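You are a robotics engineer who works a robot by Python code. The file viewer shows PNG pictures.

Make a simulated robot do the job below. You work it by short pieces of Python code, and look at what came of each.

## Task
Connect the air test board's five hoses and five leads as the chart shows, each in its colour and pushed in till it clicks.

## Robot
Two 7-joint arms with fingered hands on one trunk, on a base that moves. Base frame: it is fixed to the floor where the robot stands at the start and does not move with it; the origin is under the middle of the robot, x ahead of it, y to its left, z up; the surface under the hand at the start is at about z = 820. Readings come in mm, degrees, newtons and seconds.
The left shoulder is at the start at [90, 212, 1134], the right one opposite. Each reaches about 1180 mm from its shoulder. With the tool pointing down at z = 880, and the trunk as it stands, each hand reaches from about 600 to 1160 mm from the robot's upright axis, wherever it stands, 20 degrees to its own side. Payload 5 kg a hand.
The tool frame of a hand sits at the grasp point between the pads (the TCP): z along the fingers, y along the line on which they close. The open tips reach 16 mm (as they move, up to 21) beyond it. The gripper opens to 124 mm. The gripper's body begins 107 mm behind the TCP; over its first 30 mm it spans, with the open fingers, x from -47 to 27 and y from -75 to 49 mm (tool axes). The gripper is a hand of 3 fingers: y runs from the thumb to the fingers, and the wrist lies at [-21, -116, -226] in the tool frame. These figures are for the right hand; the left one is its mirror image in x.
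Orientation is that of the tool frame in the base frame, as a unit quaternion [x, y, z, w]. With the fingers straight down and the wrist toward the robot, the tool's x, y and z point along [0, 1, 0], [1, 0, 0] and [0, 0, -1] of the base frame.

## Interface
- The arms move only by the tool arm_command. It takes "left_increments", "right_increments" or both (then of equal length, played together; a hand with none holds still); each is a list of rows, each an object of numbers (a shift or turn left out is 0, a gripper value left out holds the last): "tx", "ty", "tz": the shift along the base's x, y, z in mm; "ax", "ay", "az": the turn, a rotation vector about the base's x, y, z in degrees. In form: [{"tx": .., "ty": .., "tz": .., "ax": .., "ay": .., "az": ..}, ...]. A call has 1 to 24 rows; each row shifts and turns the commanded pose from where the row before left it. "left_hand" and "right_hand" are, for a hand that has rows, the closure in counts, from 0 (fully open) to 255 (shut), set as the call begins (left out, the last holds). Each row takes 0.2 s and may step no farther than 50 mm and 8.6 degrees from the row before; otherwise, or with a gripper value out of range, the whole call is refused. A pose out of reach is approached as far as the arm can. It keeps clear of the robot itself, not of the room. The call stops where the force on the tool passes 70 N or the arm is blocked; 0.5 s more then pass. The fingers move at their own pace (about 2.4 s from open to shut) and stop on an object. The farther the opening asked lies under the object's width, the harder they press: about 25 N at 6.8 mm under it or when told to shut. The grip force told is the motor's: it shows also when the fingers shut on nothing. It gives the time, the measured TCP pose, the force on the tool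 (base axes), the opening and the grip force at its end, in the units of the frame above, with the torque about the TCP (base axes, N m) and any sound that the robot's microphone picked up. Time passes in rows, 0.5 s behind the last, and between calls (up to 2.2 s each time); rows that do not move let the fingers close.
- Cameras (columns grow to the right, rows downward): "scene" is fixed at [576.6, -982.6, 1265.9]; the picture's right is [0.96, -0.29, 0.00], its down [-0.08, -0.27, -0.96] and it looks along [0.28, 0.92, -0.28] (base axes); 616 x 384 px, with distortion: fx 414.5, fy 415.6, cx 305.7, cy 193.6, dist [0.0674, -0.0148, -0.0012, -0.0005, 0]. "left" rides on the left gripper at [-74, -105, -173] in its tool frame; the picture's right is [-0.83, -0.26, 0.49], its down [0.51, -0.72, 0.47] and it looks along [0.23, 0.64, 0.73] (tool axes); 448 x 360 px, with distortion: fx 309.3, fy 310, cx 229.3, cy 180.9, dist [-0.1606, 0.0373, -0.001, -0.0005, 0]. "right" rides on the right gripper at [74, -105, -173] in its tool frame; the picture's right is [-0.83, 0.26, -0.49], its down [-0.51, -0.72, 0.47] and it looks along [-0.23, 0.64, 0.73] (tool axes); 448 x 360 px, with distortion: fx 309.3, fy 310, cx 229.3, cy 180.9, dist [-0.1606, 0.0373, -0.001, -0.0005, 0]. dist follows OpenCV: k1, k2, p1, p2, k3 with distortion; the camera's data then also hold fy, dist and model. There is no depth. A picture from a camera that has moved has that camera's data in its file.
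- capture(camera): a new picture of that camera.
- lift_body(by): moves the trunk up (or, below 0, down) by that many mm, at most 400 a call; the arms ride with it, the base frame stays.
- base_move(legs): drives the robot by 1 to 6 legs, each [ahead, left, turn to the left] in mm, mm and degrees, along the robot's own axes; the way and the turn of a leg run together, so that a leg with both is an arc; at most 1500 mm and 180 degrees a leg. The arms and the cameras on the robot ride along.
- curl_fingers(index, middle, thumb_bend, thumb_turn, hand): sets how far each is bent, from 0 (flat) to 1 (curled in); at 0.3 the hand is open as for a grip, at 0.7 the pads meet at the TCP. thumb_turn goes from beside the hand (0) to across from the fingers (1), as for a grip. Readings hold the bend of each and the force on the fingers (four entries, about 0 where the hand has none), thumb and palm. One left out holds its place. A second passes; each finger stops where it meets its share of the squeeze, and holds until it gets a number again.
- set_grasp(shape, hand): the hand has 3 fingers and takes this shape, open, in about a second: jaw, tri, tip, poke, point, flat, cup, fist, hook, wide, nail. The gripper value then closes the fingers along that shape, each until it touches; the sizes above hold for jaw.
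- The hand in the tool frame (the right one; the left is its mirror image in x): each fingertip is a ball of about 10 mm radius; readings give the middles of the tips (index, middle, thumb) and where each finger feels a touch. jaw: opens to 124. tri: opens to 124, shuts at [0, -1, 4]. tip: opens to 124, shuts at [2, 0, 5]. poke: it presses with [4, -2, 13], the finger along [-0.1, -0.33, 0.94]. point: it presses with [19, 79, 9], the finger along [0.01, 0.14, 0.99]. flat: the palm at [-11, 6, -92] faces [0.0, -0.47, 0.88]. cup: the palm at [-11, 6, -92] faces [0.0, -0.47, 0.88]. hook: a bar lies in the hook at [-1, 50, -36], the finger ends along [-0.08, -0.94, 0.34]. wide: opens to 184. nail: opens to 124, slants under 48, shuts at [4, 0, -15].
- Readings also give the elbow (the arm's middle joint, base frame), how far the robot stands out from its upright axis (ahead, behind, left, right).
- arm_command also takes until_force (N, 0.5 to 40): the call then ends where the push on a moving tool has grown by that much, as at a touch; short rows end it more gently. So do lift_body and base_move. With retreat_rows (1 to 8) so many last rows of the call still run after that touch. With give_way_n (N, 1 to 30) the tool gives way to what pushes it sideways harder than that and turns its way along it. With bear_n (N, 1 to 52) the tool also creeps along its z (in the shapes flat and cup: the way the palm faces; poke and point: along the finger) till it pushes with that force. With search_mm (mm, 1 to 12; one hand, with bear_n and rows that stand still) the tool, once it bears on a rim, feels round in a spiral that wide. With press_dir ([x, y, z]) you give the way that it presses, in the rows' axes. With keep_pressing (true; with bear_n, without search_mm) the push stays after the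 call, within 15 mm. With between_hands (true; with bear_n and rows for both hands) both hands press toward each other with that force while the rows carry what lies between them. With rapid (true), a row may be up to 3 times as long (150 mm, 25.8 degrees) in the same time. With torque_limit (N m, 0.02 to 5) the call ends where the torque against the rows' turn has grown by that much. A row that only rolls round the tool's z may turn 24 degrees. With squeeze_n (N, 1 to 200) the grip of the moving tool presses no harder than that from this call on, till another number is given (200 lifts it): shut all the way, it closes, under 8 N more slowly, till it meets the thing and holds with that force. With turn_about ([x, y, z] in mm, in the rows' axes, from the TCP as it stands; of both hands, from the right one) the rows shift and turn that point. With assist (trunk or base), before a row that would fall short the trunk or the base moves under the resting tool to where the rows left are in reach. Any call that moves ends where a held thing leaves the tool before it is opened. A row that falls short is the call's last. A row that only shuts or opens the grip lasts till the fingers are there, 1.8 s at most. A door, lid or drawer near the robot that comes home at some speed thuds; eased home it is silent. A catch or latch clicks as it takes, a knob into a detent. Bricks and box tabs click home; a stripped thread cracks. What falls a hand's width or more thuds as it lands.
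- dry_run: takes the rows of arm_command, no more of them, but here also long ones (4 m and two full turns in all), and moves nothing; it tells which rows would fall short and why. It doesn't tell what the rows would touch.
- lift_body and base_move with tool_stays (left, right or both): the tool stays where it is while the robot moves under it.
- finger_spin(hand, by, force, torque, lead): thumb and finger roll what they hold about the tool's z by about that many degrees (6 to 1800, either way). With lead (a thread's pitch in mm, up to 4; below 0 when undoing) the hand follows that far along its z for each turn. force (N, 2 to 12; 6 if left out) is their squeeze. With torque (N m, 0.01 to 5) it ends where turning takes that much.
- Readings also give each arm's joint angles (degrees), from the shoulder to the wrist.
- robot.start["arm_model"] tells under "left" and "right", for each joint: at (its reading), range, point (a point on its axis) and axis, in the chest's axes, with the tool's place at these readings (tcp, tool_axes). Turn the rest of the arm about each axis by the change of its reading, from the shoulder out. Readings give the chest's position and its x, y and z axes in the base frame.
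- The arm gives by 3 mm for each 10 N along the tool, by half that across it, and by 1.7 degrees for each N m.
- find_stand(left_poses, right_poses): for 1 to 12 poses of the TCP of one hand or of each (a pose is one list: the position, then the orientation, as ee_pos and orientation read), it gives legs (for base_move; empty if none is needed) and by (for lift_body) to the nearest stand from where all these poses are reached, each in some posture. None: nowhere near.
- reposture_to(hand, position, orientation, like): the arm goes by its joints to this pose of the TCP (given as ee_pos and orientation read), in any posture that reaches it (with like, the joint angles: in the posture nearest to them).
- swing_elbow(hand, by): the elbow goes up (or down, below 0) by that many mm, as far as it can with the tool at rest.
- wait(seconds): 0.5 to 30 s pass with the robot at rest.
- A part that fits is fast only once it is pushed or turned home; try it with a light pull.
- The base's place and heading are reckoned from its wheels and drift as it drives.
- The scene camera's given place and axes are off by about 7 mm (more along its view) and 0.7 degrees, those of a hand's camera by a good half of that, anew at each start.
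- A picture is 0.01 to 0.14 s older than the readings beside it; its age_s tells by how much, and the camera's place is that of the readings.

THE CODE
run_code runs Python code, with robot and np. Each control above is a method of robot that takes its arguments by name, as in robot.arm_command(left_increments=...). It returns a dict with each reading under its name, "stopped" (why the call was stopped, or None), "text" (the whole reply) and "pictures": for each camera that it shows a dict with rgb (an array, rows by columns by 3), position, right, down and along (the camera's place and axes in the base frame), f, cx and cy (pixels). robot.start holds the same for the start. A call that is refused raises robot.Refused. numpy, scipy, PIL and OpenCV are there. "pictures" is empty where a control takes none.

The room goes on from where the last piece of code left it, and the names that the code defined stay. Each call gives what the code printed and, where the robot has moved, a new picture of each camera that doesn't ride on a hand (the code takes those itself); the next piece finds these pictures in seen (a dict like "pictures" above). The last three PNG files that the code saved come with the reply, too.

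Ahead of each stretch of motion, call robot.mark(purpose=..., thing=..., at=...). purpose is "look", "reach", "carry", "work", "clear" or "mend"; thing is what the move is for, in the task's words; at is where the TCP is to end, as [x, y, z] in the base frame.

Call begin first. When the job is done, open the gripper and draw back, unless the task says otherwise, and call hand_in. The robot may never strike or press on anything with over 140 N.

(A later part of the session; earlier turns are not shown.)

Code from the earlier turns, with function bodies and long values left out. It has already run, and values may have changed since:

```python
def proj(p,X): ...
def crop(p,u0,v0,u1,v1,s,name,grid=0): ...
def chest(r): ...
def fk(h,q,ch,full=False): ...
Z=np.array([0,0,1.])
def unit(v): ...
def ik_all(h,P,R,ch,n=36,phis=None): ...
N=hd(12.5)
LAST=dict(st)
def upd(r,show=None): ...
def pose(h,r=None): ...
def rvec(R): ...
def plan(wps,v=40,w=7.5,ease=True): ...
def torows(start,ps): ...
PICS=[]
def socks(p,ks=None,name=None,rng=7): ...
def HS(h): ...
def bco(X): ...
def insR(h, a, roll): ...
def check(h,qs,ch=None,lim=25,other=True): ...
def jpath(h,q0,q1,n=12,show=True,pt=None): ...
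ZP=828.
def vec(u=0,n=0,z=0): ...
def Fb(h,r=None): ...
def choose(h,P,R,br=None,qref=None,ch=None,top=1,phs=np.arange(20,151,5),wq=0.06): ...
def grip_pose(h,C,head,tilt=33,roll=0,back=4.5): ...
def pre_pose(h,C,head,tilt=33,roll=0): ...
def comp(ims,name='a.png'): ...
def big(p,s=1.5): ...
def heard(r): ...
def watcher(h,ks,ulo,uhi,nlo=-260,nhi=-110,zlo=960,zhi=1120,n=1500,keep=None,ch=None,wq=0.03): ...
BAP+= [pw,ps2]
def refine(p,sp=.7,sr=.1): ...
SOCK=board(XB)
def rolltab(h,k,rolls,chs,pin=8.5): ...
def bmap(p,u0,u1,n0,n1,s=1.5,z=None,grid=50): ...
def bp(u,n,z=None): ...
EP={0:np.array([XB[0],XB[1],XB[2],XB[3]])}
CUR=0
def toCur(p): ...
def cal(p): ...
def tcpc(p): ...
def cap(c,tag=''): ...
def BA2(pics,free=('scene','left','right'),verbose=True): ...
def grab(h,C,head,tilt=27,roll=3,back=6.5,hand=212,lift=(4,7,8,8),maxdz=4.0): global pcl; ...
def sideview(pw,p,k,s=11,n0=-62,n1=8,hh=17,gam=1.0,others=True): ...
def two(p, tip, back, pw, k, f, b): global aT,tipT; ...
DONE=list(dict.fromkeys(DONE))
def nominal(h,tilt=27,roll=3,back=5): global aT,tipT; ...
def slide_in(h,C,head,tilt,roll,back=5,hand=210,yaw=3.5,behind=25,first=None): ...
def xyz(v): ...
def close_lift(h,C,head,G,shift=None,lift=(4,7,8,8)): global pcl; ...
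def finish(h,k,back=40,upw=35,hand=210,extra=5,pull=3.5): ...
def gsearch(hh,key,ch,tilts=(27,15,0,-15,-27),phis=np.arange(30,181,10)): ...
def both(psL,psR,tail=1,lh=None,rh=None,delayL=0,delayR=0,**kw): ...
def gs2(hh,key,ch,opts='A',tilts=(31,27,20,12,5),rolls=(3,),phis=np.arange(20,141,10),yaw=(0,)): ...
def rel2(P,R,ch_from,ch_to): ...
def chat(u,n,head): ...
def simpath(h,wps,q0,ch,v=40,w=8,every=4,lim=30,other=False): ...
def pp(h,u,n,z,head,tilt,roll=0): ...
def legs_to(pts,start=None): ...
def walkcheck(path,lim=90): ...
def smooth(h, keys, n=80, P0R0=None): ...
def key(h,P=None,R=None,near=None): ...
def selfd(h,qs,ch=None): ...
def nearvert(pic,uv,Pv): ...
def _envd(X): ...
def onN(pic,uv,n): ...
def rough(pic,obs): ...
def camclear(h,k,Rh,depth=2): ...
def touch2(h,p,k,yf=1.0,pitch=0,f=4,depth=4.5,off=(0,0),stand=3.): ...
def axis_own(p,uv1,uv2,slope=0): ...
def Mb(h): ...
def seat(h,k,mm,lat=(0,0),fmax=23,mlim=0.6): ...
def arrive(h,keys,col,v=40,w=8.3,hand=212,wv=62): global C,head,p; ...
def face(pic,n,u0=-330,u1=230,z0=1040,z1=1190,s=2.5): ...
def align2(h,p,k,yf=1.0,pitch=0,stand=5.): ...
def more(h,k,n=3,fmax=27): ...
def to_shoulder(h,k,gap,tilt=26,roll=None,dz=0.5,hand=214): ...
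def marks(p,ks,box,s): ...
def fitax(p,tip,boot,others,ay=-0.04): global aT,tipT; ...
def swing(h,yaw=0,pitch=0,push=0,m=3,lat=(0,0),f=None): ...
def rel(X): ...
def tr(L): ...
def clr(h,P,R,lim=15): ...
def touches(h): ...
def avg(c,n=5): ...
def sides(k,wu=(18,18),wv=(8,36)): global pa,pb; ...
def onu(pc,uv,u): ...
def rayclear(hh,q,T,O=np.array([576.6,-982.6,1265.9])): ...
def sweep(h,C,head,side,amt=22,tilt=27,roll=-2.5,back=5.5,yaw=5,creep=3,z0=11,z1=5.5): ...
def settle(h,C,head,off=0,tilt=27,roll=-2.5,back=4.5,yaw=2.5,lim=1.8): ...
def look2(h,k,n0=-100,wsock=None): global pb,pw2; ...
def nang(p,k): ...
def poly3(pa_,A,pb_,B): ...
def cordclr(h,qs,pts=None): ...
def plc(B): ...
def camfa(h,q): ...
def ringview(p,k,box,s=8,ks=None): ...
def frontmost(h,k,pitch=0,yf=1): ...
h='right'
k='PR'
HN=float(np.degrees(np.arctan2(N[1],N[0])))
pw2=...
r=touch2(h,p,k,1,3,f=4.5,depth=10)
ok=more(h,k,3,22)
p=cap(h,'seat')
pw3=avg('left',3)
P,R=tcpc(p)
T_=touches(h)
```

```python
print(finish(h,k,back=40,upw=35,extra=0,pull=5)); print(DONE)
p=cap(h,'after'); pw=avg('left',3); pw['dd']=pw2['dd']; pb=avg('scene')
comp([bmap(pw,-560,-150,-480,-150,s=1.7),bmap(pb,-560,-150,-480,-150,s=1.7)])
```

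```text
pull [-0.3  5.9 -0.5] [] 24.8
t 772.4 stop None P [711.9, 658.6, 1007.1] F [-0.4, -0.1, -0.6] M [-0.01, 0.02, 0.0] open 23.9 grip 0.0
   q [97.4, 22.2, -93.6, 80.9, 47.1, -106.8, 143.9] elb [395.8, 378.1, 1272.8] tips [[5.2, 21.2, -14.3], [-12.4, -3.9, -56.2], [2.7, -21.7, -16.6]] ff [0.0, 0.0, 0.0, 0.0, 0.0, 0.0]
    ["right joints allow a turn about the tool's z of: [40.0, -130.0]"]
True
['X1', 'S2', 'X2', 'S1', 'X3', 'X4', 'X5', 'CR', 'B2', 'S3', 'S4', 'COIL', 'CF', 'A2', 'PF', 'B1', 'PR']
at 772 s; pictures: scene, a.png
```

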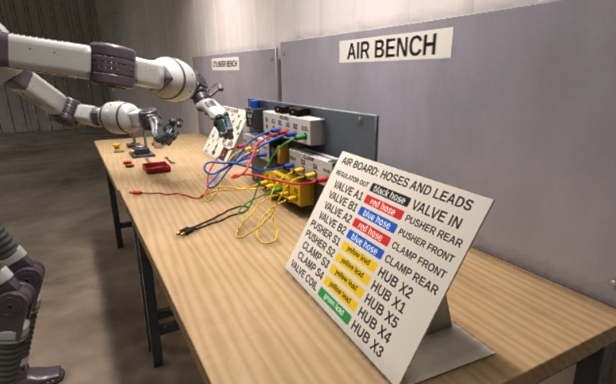

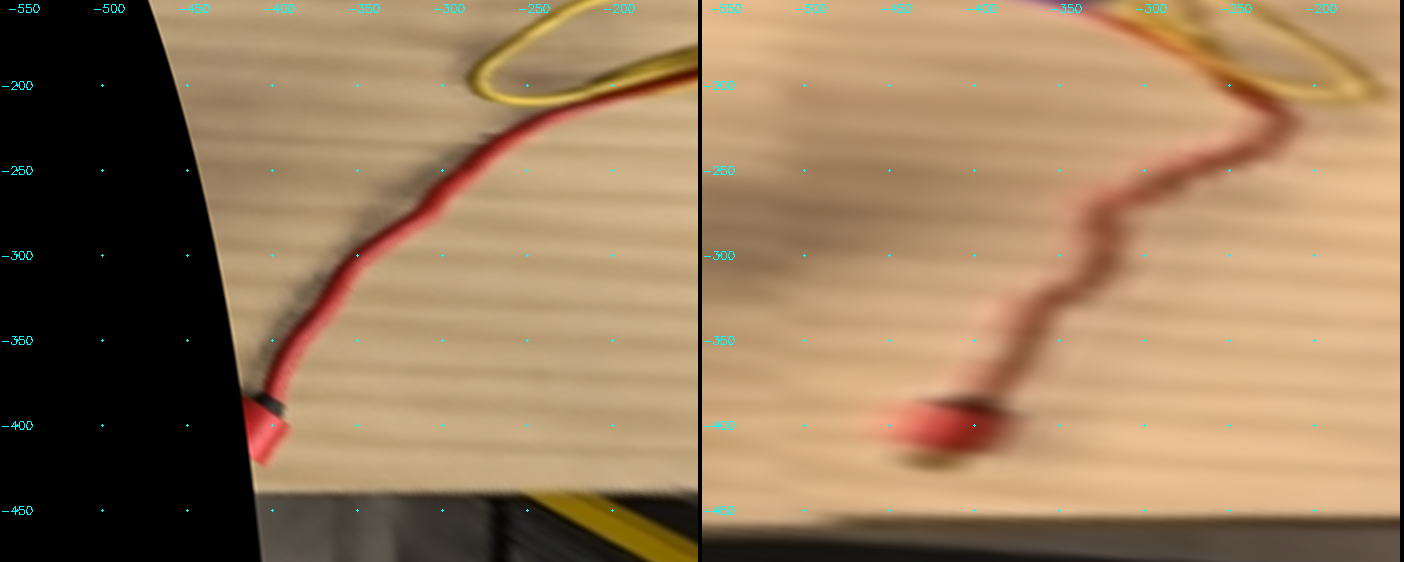

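```python
k='A1'; THING='red hose from PUSHER REAR to VALVE A1'
C=bp(-411,-403,ZP); head=HN+155
k0=key(h,near=HN); kf=key(h,*pre_pose(h,C,head,28,2.5),near=head); print(k0,kf)
keys=[k0,(-315,-170,1040,55,22,-2),(-355,-300,1000,125,26,1),kf]
G,R=grip_pose(h,C,head-3,28,2.5)
qs=simpath(h,smooth(h,keys)+[(G,R)],np.array(LAST[h+'_joint angles']),chest(LAST),40,8.3,lim=45,every=3,other=True); print(cordclr(h,qs[2:]),[camfa(h,q) for q in qs[-5:]])
```

```text
(np.float64(-321.3), np.float64(-66.8), np.float64(1022.3), np.float64(14.7), np.float64(15.3), np.float64(-4.2)) (np.float64(-391.3), np.float64(-360.9), np.float64(886.0), np.float64(170.7), np.float64(28.0), np.float64(2.5))
   0 [-319.  -79. 1026.] [  98.   25.  -94.   86.   46. -105.  143.] m 10 elb [-110. -456. 1277.]
   3 [-315. -142. 1039.] [ 99.  39. -97. 108.  39. -91. 134.] m 24 elb [ -14. -524. 1293.]
   6 [-317. -196. 1038.] [100.  51. -99. 119.  36. -71. 118.] m 25 elb [  51. -599. 1301.]
   9 [-331. -243. 1027.] [ 101.   59. -102.  121.   42.  -49.   96.] m 23 elb [  84. -652. 1309.]
   12 [-349. -286. 1009.] [ 106.   60. -111.  119.   65.  -30.   61.] m 25 elb [  90. -662. 1330.]
   15 [-366. -323.  976.] [ 106.   57. -115.  112.  106.  -28.    6.] m 32 elb [  77. -638. 1329.]
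   18 [-386. -355.  906.] [  95.   50. -108.  103.  121.  -42.  -28.] m 39 elb [  45. -598. 1268.]
   21 [-409. -399.  831.] [  89.   48. -111.  103.  118.  -37.  -31.] m 36 elb [  33. -593. 1231.]
  min m 10 {('cPR', 'itip'): (42, 0), ('cPR', 'ttip'): (44, 0)}
(88, 'iDIP', [-259.0, -64.0, 960.0], 0) [(-6, 109), (8, 109), (15, 108), (7, 109), (3, 109)]
at 772 s; pictures: none, as the robot has not moved
```

```python
arrive(h,keys,'r')
```

```text
t 777.1 stop None P [405.1, 651.4, 870.2] F [0.1, 0.2, 0.1] M [-0.01, 0.0, 0.04] open 19.8 grip 0.0
   q [91.4, 48.3, -105.0, 100.7, 120.7, -46.1, -32.8] elb [302.1, 175.7, 1245.2] tips [[5.2, 21.2, -14.3], [-12.5, -3.7, -56.8], [2.7, -21.7, -16.6]] ff [0.1, 0.0, 0.1, 0.0, 0.1, 0.0]
    ["right joints allow a turn about the tool's z of: [210.0, -150.0]"]
(array([364.22441944, 659.32793333, 828.        ]), np.float64(161.72074794236292), np.float64(31.603006030211525), np.float64(16.657224068734966))
board [[-413.2 -400.8  828. ]]
at 777 s; pictures: scene, a.png
```

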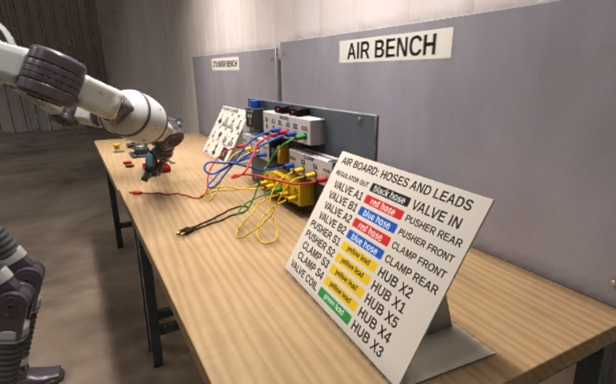

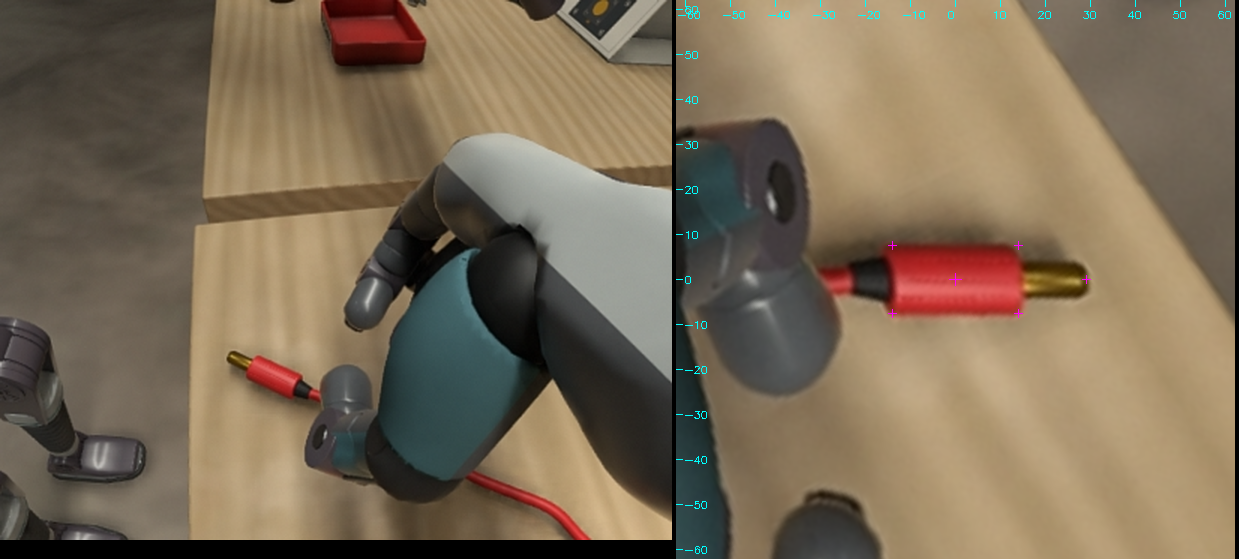

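```python
p=grab(h,C,head,29,2.5,5.5,maxdz=1.8)
```

```text
down: above aim [-0.7 -0.8  1.1] F [0.1, 0.2, 4.0] ff [2.8, 0.1, 0.0, 0.1, 1.6, 0.0] q [88.2, 50.3, -110.0, 105.7, 113.3, -30.9, -20.4] None
closed: dz -2.4 open 9.9 grip 12.1
lifted: open 7.4 grip 11.5 None
at 783 s; pictures: scene, a.png
```

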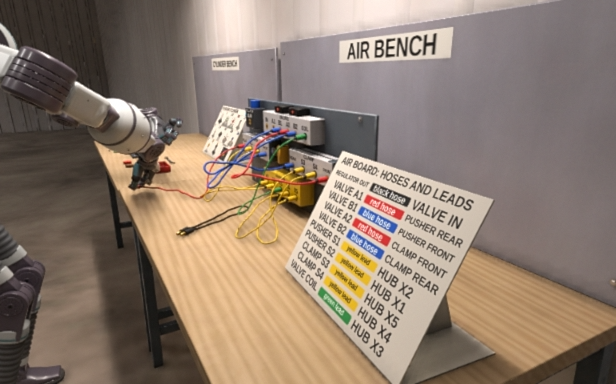

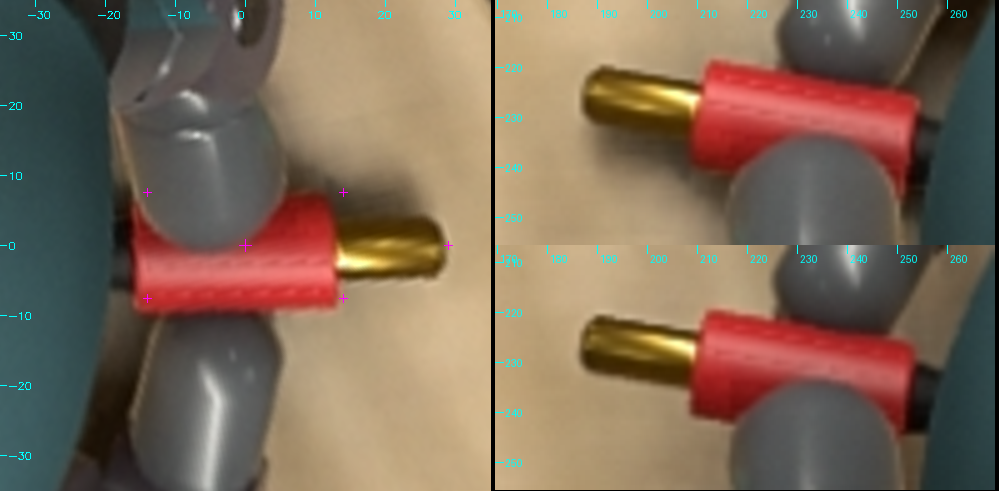

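```python
tipT=np.array([37,-2.,-1.5]); aT=unit(np.array([0.965,-0.015,0.26]))
for rl in(-22,-18,-14):
    R=insR(h,aT,rl); P=SOCK[k]+19*N-R@tipT; print(rl,clr(h,P,R,25),bco(P+R@HS(h)[0][-3]).round())
R=insR(h,aT,-17); P=SOCK[k]-20*N-R@tipT; kf=key(h,P,R,near=HN); k0=key(h,near=head); print(k0,kf)
keys=[k0,(-392,-365,925,head-16,37,2),(-330,-290,1060,head-60,47,0),(-220,-215,1155,head-110,44,-6),(-95,-135,1140,kf[3]+6,kf[4]+13,-14),(-43,-72,kf[2]+8,kf[3],kf[4]+2,kf[5]),kf]
wl=smooth(h,keys); qs=simpath(h,wl,np.array(LAST[h+'_joint angles']),chest(LAST),30,7,lim=25,every=3,other=True)
psR=plan([pose(h)]+wl,30,7); rowsR=torows(pose(h),psR); print(len(rowsR))
```

```text
-22 {'board': (5, 'itip'), 'pB1': (14, 'iDIP'), 'cB1': (21, 'iDIP')} [[-201.   12. 1207.]]
-18 {'board': (5, 'itip'), 'pB1': (12, 'iDIP'), 'cB1': (19, 'iDIP')} [[-192.   12. 1218.]]
-14 {'board': (5, 'itip'), 'pB1': (9, 'iDIP'), 'cB1': (17, 'iDIP')} [[-182.   12. 1228.]]
(np.float64(-408.5), np.float64(-398.8), np.float64(854.6), np.float64(158.1), np.float64(29.0), np.float64(2.6)) (np.float64(-41.8), np.float64(-55.8), np.float64(1086.8), np.float64(14.8), np.float64(15.3), np.float64(-17.0))
   0 [-406. -392.  869.] [  90.   52. -109.  108.  114.  -32.  -17.] m 36 elb [  55. -621. 1243.]
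   3 [-385. -354.  946.] [  94.   58. -106.  110.  121.  -30.   -6.] m 34 elb [  80. -655. 1271.]
   6 [-359. -320. 1011.] [ 103.   64. -112.  116.  113.  -17.   19.] m 28 elb [ 102. -691. 1315.]
   9 [-327. -287. 1064.] [ 105.   69. -109.  122.   54.  -18.   89.] m 22 elb [ 116. -730. 1324.]
   12 [-288. -258. 1114.] [ 97.  71. -95. 128.  32. -39. 118.] m 16 elb [ 121. -749. 1307.]
   15 [-240. -228. 1151.] [ 98.  68. -91. 129.  26. -62. 132.] m 15 elb [ 114. -726. 1310.]
   18 [-179. -191. 1153.] [ 99.  62. -91. 124.  25. -82. 138.] m 20 elb [  95. -676. 1309.]
   21 [-111. -148. 1144.] [101.  54. -92. 110.  29. -98. 136.] m 17 elb [  63. -617. 1314.]
   24 [ -51.  -92. 1109.] [ 101.   45.  -94.   90.   33. -101.  129.] m 14 elb [  21. -560. 1310.]
   26 [ -42.  -56. 1087.] [ 101.   40.  -94.   79.   35. -100.  124.] m 15 elb [ -13. -525. 1304.]
  min m 14 {('pB1', 'iDIP'): (21, 26), ('cB1', 'iDIP'): (18, 26)}
27
at 783 s; pictures: none, as the robot has not moved
```

```python
robot.mark(purpose='carry',thing=THING,at=list(map(float,P)))
r=upd(robot.arm_command(right_increments=rowsR[:18]),h)
p=cap(h,'apex'); pw=cap('left','w'); comp([big(p,1.4),big(pw,1.4)]); print(list(socks(p,['OUT','IN','A1'],rng=5)))
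```

```text
t 787.5 stop None P [620.8, 512.8, 1139.0] F [-0.5, 0.4, -1.0] M [0.05, -0.04, 0.02] open 7.4 grip 11.7
   q [98.6, 64.2, -91.0, 126.2, 23.9, -75.2, 137.2] elb [218.6, 84.7, 1311.9] tips [[5.6, 13.0, -15.1], [-12.3, -3.5, -72.5], [3.8, -14.6, -16.8]] ff [9.6, 0.0, 0.0, 0.1, 9.3, 0.1]
    ["right joints allow a turn about the tool's z of: [60.0, -360.0]"]
['OUT', 'IN', 'A1']
at 788 s; pictures: scene, a.png
```

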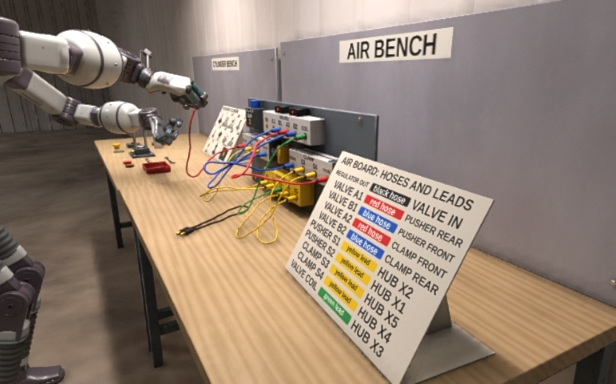

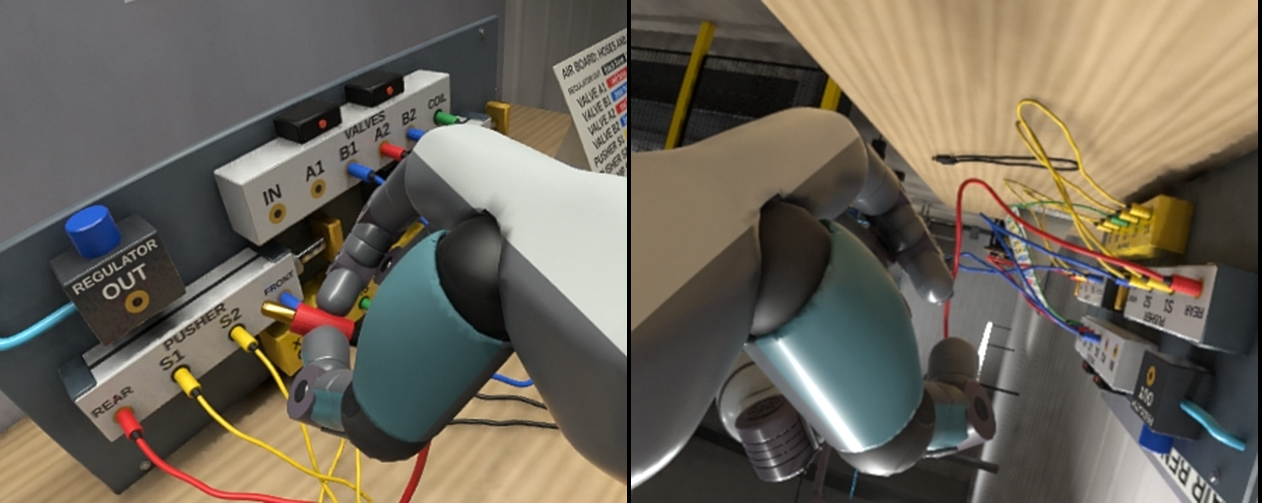

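```python
BAP.append(p); BA2(BAP,free=(),verbose=False); print(EP[CUR].round(1)); HN=float(np.degrees(np.arctan2(N[1],N[0])))
r=upd(robot.arm_command(right_increments=rowsR[18:]+[{'tx':0.}]*2),h)
look2(h,k,wsock=['IN','OUT','A1'])
```

```text
[862.3 370.2  15.9 882.5]
t 791.5 stop None P [800.8, 388.9, 1071.2] F [-0.7, -0.2, -0.6] M [0.05, -0.01, -0.03] open 5.2 grip 11.4
   q [101.6, 39.7, -95.1, 78.8, 35.0, -99.3, 124.6] elb [355.8, 239.6, 1301.5] tips [[6.6, 12.5, -13.4], [-12.3, -3.5, -72.5], [4.6, -15.1, -16.6]] ff [9.1, 0.0, 0.1, 0.0, 10.7, 0.1]
    ["right joints allow a turn about the tool's z of: [70.0, -110.0]"]
watcher ['OUT'] [ 0.9  0.1 -0.4  0.  -0.1  0. ]
socks [] [0. 0. 0. 0. 0. 0.]
err u,n,z [  1.1 -17.2   0.9] axis [ 0.  1. -0.] tip px [[186.2 216. ]]
contacts [[8.1, -49.7, 2.4], [-4.5, -51.8, -1.1]] [  1.8 -50.8   0.6]
at 792 s; pictures: scene, a.png, b.png
```

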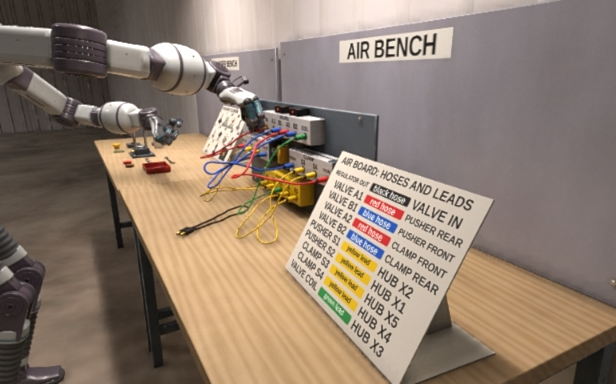

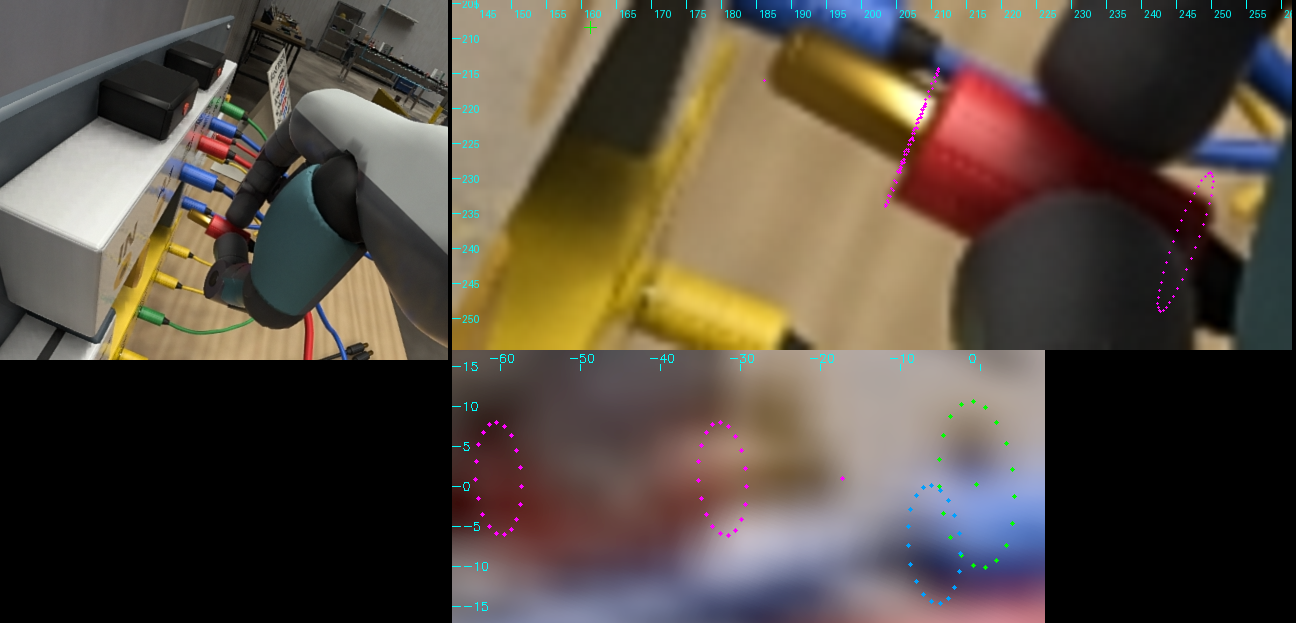

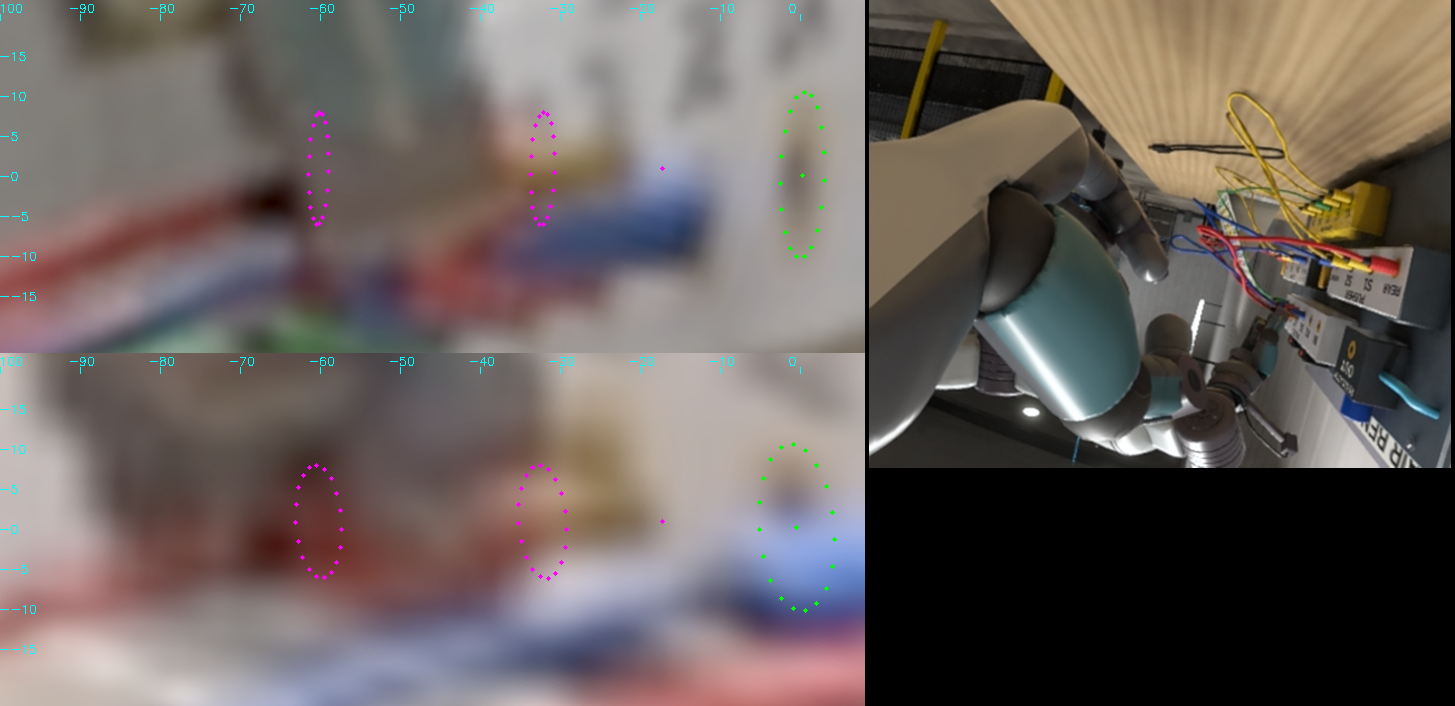

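```python
print(proj(cal(p),[SOCK['A1'],SOCK['IN']]).round(1)); comp([ringview(p,k,(95,170,200,305),6,['A1','IN'])])
```

```text
[[161.3 208.5]
 [126.1 270.4]]
at 792 s; pictures: a.png
```

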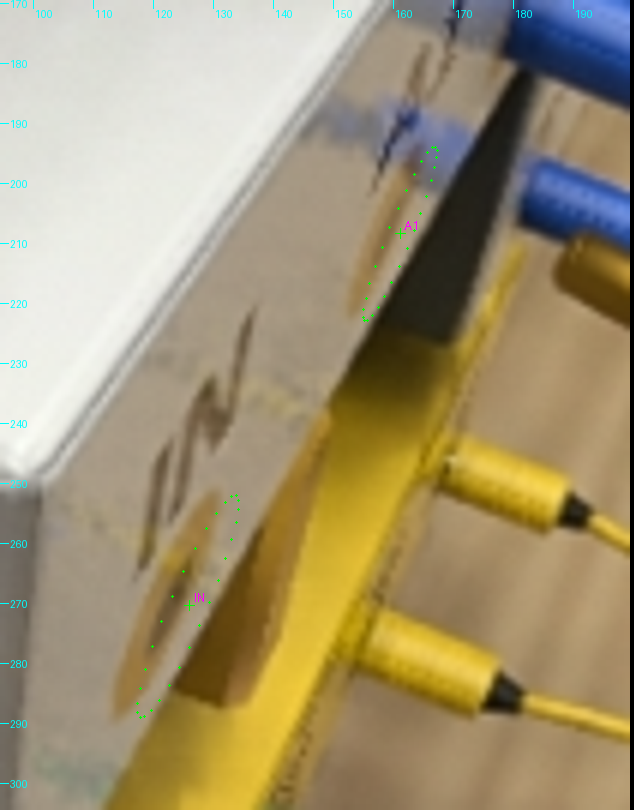

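```python
p['so']={'A1':np.array([158.2,208.3]),'IN':np.array([122.2,270.0])}; refine(p,2,.1); print(p['dd'].round(1))
two(p,(187.3,213),(252,244.5),pw2,k,(-21,2.0),(-66,-3))
print(frontmost(h,k,2,.7))
r=touch2(h,p,k,0.7,2,f=4.5,depth=10)
p=cap(h,'touch'); print(r['right_opening'],r['right_fingertips'],r['right_joint angles']); pw3=avg('left',3); pw3['dd']=pw2['dd']; nang(p,k)
comp([crop(p,155,190,265,260,6,'tmp.jpg',5),sideview(pw3,p,k,s=8,n0=-70,gam=.6,others=False,hh=22)])
```

```text
[ 2.1  0.1 -0.1 -0.  -0.   0. ]
tipT [37.2  0.4 -1.6] aT [0.987 0.022 0.156] axis [0.006 0.994 0.111] err [  3.5 -19.1   2.4]
[('itip', [-30.0, -14.0, 1091.0], -5), ('iDIP', [-11.0, -15.0, 1104.0], -4), ('iPIP', [2.0, -18.0, 1133.0], -6), ('iMCP', [-31.0, -28.0, 1171.0], -13), ('ttip', [-58.0, -18.0, 1083.0], -7), ('tIP', [-82.0, -20.0, 1084.0], -8), ('tMP', [-105.0, -31.0, 1115.0], -15), ('tbase', [-104.0, -40.0, 1154.0], -15), ('body', [-131.0, -31.0, 1171.0], -16), ('body', [-88.0, -31.0, 1185.0], -16), ('body', [-41.0, -31.0, 1199.0], -16), ('cam', [-192.0, 16.0, 1219.0], 43), ('neck', [-140.0, -63.0, 1202.0], -18)]
touch stopped in row 13 (r [-2.9  6.2  0.2] [0.9 1.1 1. ] grip 20.7 []
4.9 [[6.6, 12.5, -13.4], [-12.4, -3.2, -71.4], [3.4, -14.5, -16.1]] [101.5, 36.0, -94.5, 72.4, 35.3, -98.2, 121.0]
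N in picture 22.4 [194.9 215.1] [242.9 234.9]
at 795 s; pictures: scene, a.png
```

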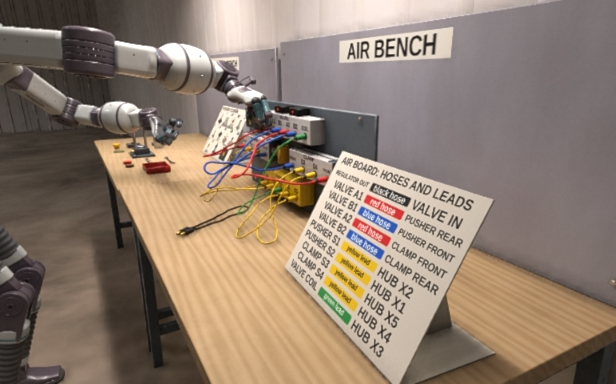

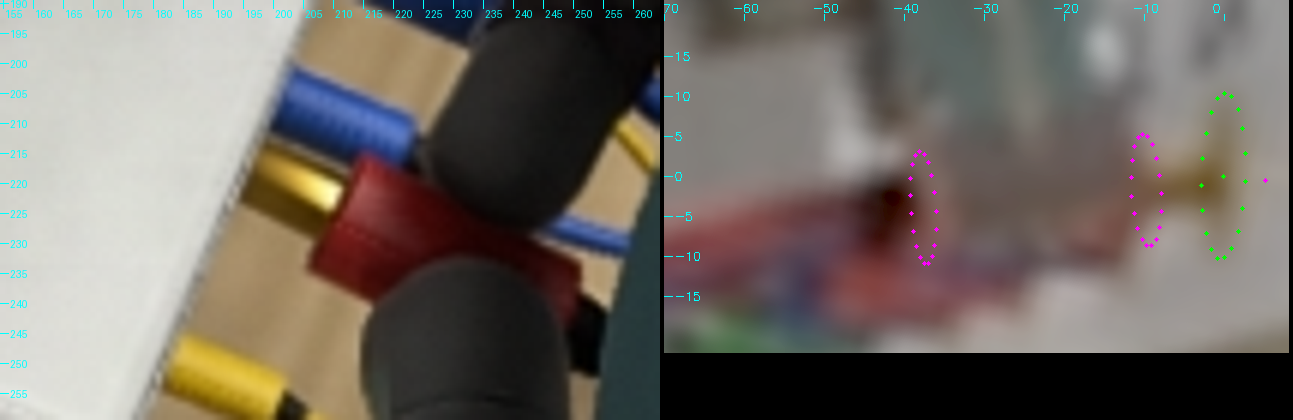

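```python
ok=seat(h,k,7.5,lat=(0.6,2.3)); print(ok,LAST['right_opening'],LAST['right_fingertips'])
p=cap(h,'seat'); pw3=avg('left',3); pw3['dd']=pw2['dd']
comp([crop(p,155,190,265,260,6,'tmp.jpg',5),sideview(pw3,p,k,s=8,n0=-70,gam=.6,others=False,hh=22)]); P,R=tcpc(p); T_=touches(h); print([rel(P+R@t) for t in T_])
```

```text
seat [-2.2 11.5  0.2] [ 1.6 -7.2 -0.1] [ 0.05 -0.   -0.05] grip 25.0 [] None
seat [-1.5 13.6  1.7] [-0.2 -9.3 -0.9] [0.09 0.   0.  ] grip 25.1 [] None
False 4.8 [[6.6, 12.5, -13.4], [-12.4, -3.2, -71.4], [2.2, -15.6, -16.3]]
[array([  5.8, -22.7,   1.8]), array([ -8.4, -22.8,  -2. ])]
at 797 s; pictures: scene, a.png
```

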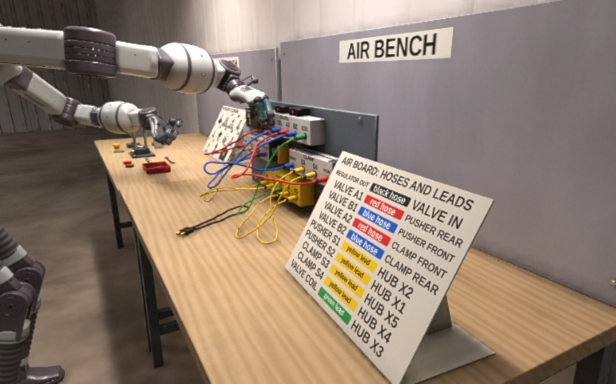

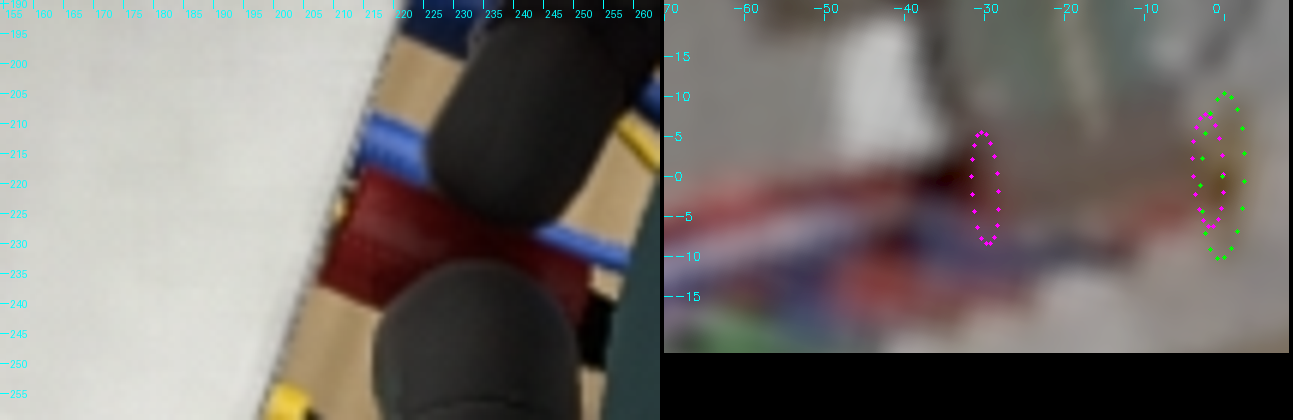

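```python
ok=more(h,k,3,22); print(ok)
p=cap(h,'seat'); pw3=avg('left',3); pw3['dd']=pw2['dd']
comp([crop(p,155,190,265,260,6,'tmp.jpg',5),sideview(pw3,p,k,s=8,n0=-70,gam=.6,others=False,hh=22)]); P,R=tcpc(p); T_=touches(h); print([rel(P+R@t) for t in T_],LAST['right_fingertips'])
```

```text
[ 0.1 15.7  1.2] [  0.5 -12.2  -1.1] [0.14 0.   0.02] grip 25.3 open 4.8 [] None
[ 0.  18.7  2.1] [ 0.6 -9.6  0.4] [0.11 0.02 0.06] grip 25.0 open 5.0 ['heard: snap'] None
True
[array([  4.9, -16.5,   2.8]), array([ -7.8, -19. ,  -1.6])] [[6.6, 12.5, -13.4], [-12.4, -3.2, -71.4], [1.2, -15.2, -16.9]]
at 798 s; pictures: scene, a.png
```

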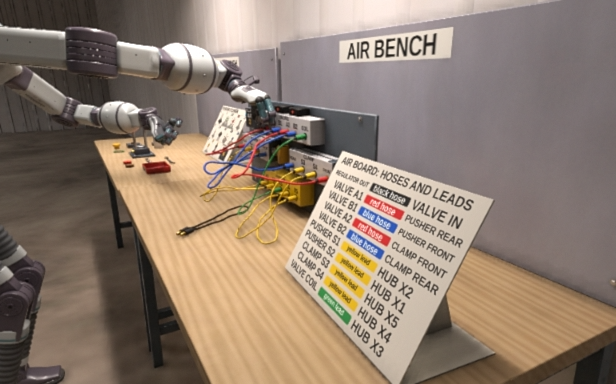

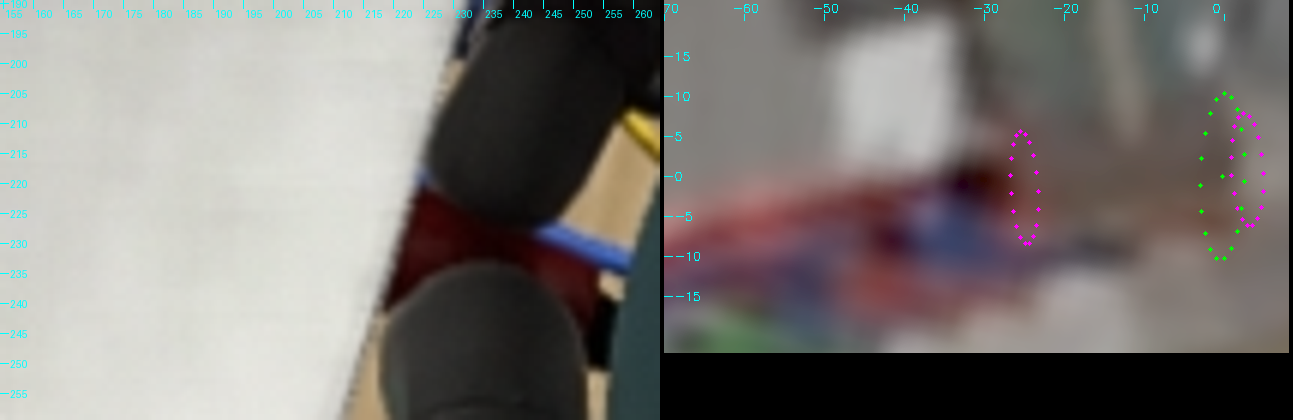

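```python
r=upd(robot.arm_command(right_increments=[vec(0,1.0,0)]*2)); print(Fb(h),heard(r))
print(finish(h,k,back=45,upw=40,extra=5,pull=5)); print(DONE)
p=cap(h,'after'); pw=avg('left',3); pw['dd']=pw2['dd']; pb=avg('scene')
comp([big(p,1.5),crop(pw,230,100,448,330,3,'tmp.jpg')]); comp([bmap(p,-120,200,-420,-80,s=2),bmap(pb,-120,200,-420,-80,s=2)],'b.png')
```

```text
[  0.6 -14.4   0.2] []
pull [1.6 4.3 1.6] [] 25.2
t 802.5 stop None P [779.0, 398.6, 1116.2] F [-0.1, 0.5, 0.1] M [-0.03, -0.01, -0.01] open 23.1 grip 0.1
   q [103.8, 40.7, -92.9, 83.0, 36.2, -104.8, 121.6] elb [348.9, 232.6, 1325.6] tips [[5.6, 20.7, -14.6], [-12.3, -4.0, -57.4], [3.0, -21.7, -16.0]] ff [0.0, 0.0, 0.0, 0.1, 0.0, 0.1]
    ["right joints allow a turn about the tool's z of: [60.0, -270.0]"]
True
['X1', 'S2', 'X2', 'S1', 'X3', 'X4', 'X5', 'CR', 'B2', 'S3', 'S4', 'COIL', 'CF', 'A2', 'PF', 'B1', 'PR', 'A1']
at 803 s; pictures: scene, a.png, b.png
```

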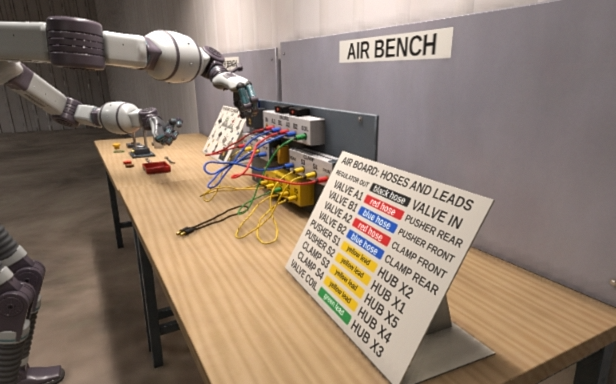

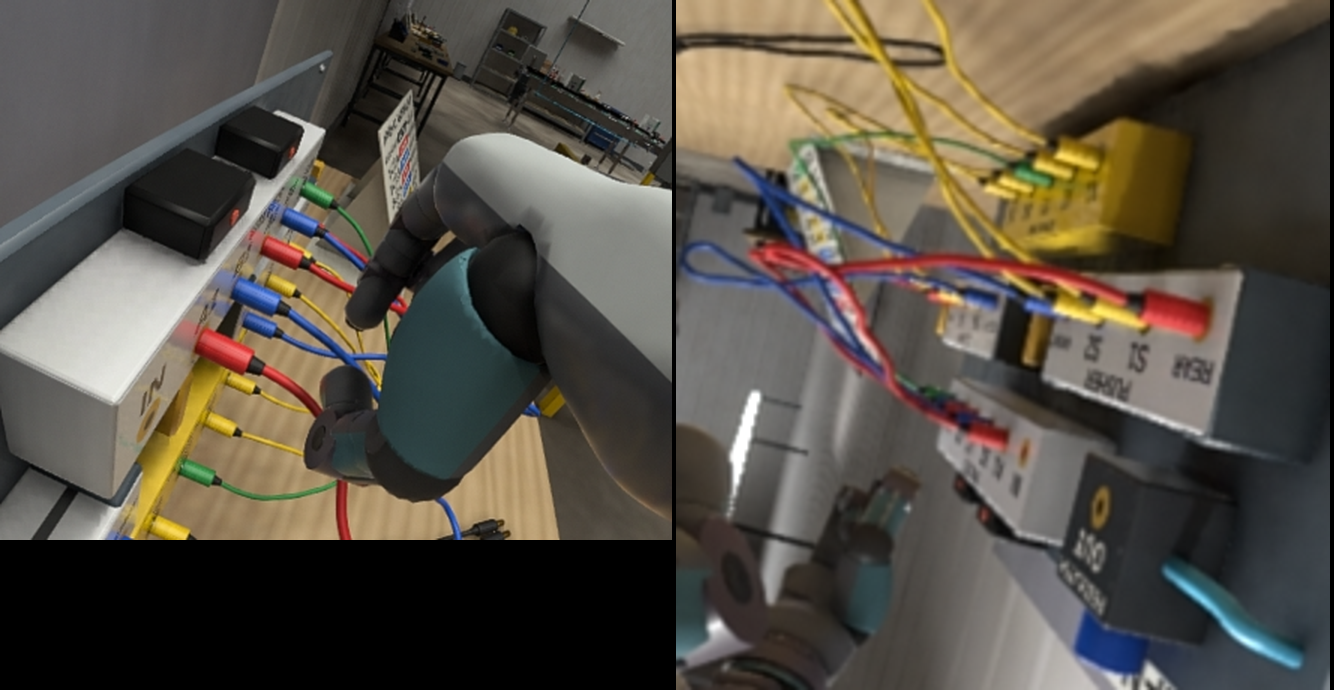

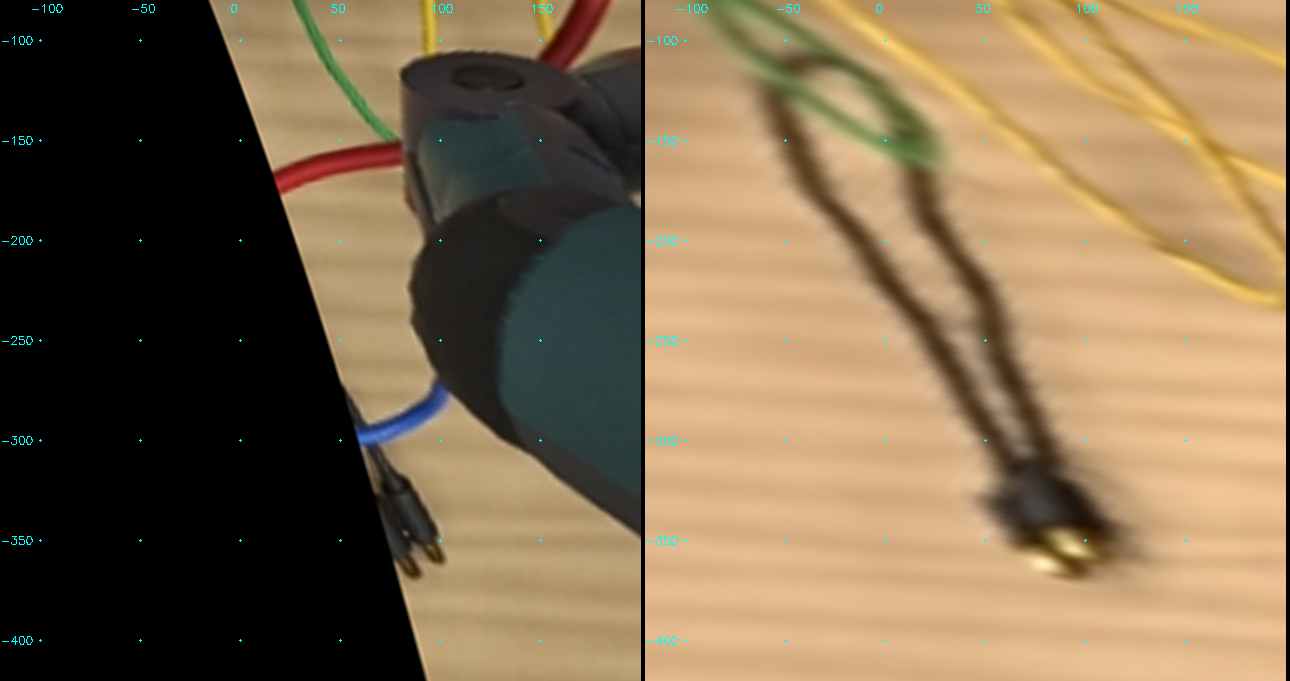

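```python
h='left'; k='OUT'; THING='black hose to REGULATOR OUT'; chA=chest(LAST)
SD=(170,-880,HN+8); chD=chat(*SD)
tipT=np.array([-36.8,-2,-2.]); aT=unit(np.array([-0.96,0,0.27]))
for k_,rl in [('OUT',[-10,0]),('IN',[-20])]: rolltab('left',k_,rl,[chD],pin=15)
C=bp(72,-342,ZP); head=HN-152
G,R=grip_pose('left',C,head,28,-2.5)
for ph,q,m,E in ik_all('left',G,R,chD,phis=[70,90,110]):
    if q[5]<0: print('  ',ph,q.round(),round(m),bco(E)[0].round())
# travel poses
Pl,Rl=rel2(*pp('left',-20,-330,1150,head+25,28,-2.5),chD,chA); print('left travel',bco(Pl).round())
P,R=pose('left'); print(np.linalg.norm(rvec(Rl@R.T)))
ql=simpath('left',[(Pl,Rl)],np.array(LAST['left_joint angles']),chA,40,8.3,lim=60,every=3,other=False)
Rw=toCur(PICS[[i for i,q in enumerate(PICS) if q.get('tag')=='D reg' and q['cam']=='right'][-1]]); 
iD=[q for q in PICS if q.get('tag')=='D reg' and q['cam']=='right'][-1]; PD,RD=tcpc(iD); print(bco(PD).round())
Pr,Rr=rel2(PD+190*Z+20*N,RD,chD,chA); print('right travel',bco(Pr).round()); P,R=pose('right'); print(np.linalg.norm(rvec(Rr@R.T)))
qr=simpath('right',[(Pr,Rr)],np.array(LAST['right_joint angles']),chA,40,8.3,lim=60,every=3,other=False)
```

```text
OUT roll -10 {} 33@110 33@110 |
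OUT roll 0 {} 30@110 30@110 |
IN roll -20 {'pA1': (14, 'tIP')} 32@110 34@110 |
   70 [ 61.  39. -67.  95.  94. -62. -21.] 49 [-356. -624. 1068.]
   90 [ 79.  41. -93.  95. 109. -47. -24.] 49 [-378. -573. 1162.]
   110 [  97.   37. -118.   95.  131.  -33.  -36.] 29 [-362. -520. 1255.]
left travel [[-584. -299. 1135.]]
178.97368734341984
   0 [-535. -206. 1040.] [ 48.  52. -50. 108. 132. -31. 150.] m 22 elb [-1095.  -571.  1084.]
   3 [-543. -224. 1055.] [ 60.  60. -66. 118. 128. -14. 183.] m -11 elb [-1129.  -556.  1156.]
   6 [-549. -240. 1071.] [ 103.   62. -112.  125.  129.    7.  217.] m -45 elb [-1131.  -501.  1311.]
   9 [-556. -255. 1088.] [ 126.   57. -133.  129.  157.   13.  224.] m -52 elb [-1106.  -481.  1414.]
   12 [-562. -267. 1105.] [ 140.   51. -143.  129.  179.   11.  235.] m -63 elb [-1077.  -481.  1495.]
   15 [-569. -277. 1121.] [ 151.   43. -151.  126.  197.    3.  248.] m -76 elb [-1036.  -488.  1569.]
   18 [-577. -287. 1135.] [ 157.   34. -161.  122.  210.  -11.  263.] m -91 elb [-977. -496. 1632.]
   21 [-586. -295. 1148.] [ 159.   25. -169.  117.  218.  -27.  280.] m -108 elb [-916. -495. 1668.]
   22 [-588. -296. 1150.] [ 159.   24. -171.  116.  219.  -30.  283.] m -111 elb [-908. -494. 1670.]
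  min m -111 {}
[[ 359. -309.  970.]]
right travel [[-212. -363. 1160.]]
103.49819840663316
   0 [ -63.  -85. 1132.] [ 103.   44.  -91.   87.   38. -103.  123.] m 12 elb [   9. -547. 1321.]
   3 [ -95. -155. 1143.] [100.  59. -83. 106.  48. -89. 127.] m 26 elb [  81. -652. 1311.]
   6 [-126. -224. 1152.] [ 94.  73. -77. 118.  58. -66. 126.] m 26 elb [ 122. -766. 1309.]
   9 [-158. -291. 1158.] [ 87.  85. -78. 124.  74. -37. 117.] m 20 elb [ 134. -866. 1321.]
   12 [-192. -357. 1164.] [ 83.  92. -84. 125. 136. -16.  57.] m 19 elb [ 132. -920. 1334.]
   13 [-197. -367. 1164.] [ 83.  92. -86. 125. 153. -16.  40.] m 11 elb [ 131. -923. 1334.]
  min m 11 {('pA1', 'itip'): (59, 0), ('cA1', 'itip'): (53, 0), ('cA1', 'ttip'): (57, 0)}
at 803 s; pictures: none, as the robot has not moved
```

```python
outW=watcher('right',['IN','OUT'],330,470,nlo=-400,nhi=-280,zlo=1150,zhi=1230,n=3000,ch=chD,keep=lambda B:B[:,0].min()>200 and B[:,2].min()>1125,wq=0.025)
for s in [s for s in outW if s[3][5]<-25][:5]: print(s[3].round(),round(s[4]),'cam',bco(s[6])[0].round(),'tcp',bco(s[1]).round())
ql=choose('left',Pl,Rl,br=-1,qref=[80,55,-85,120,105,-45,0],top=2)
qs=jpath('left',LAST['left_joint angles'],ql,show=False); print(bco(np.array([fk('left',q,chA)[0] for q in qs])).round().tolist(),check('left',qs,lim=60))
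```

```text
16.7 P [ 825.  118. 1205.] q [ 95.  67. -86. 113. -14.  -2.  79.] m 31 c 116 cam [[ 345. -289. 1211.]] dist 604 hand umin 212.0
16.8 P [ 778.  116. 1177.] q [ 90.  69. -83. 117.   8.  -4.  80.] m 27 c 140 cam [[ 333. -329. 1225.]] dist 616 hand umin 213.0
16.8 P [ 826.  125. 1182.] q [ 89.  66. -84. 113. -71.  -8. 132.] m 31 c 108 cam [[ 335. -289. 1172.]] dist 587 hand umin 208.0
17.0 P [ 823.  119. 1152.] q [ 87.  66. -83. 109.  22.   6.  41.] m 35 c 107 cam [[ 356. -283. 1161.]] dist 601 hand umin 214.0
[ 134.   64. -134.  123.  -41.  -26.  101.] 13 cam [ 331. -332. 1188.] tcp [[ 242. -135. 1200.]]
[ 38.  45. -18. 114.  70. -26.  12.] 30 cam [ 335. -310. 1211.] tcp [[ 227. -130. 1157.]]
[ 135.   64. -135.  124.  -59.  -28.   96.] 12 cam [ 351. -313. 1176.] tcp [[ 241. -136. 1234.]]
[ 62.  59. -44. 112.  80. -31. -20.] 32 cam [ 351. -301. 1199.] tcp [[ 241. -128. 1131.]]
[ 57.  61. -40. 113.  73. -29.  -5.] 31 cam [ 359. -305. 1204.] tcp [[ 266. -125. 1129.]]
  ph 85 [ 96.  61. -80. 116. 106. -55.  15.] m 28 clear 331 elb [  81. 1315. 1300.]
  ph 80 [ 88.  60. -70. 116. 103. -59.  16.] m 28 clear 299 elb [  82. 1311. 1268.]
[[-520.0, -198.0, 1044.0], [-510.0, -209.0, 1069.0], [-502.0, -222.0, 1091.0], [-496.0, -236.0, 1109.0], [-493.0, -251.0, 1122.0], [-494.0, -267.0, 1132.0], [-497.0, -280.0, 1137.0], [-504.0, -292.0, 1139.0], [-515.0, -300.0, 1139.0], [-529.0, -305.0, 1138.0], [-545.0, -307.0, 1136.0], [-564.0, -304.0, 1135.0], [-584.0, -299.0, 1135.0]] {}
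at 803 s; pictures: none, as the robot has not moved
```

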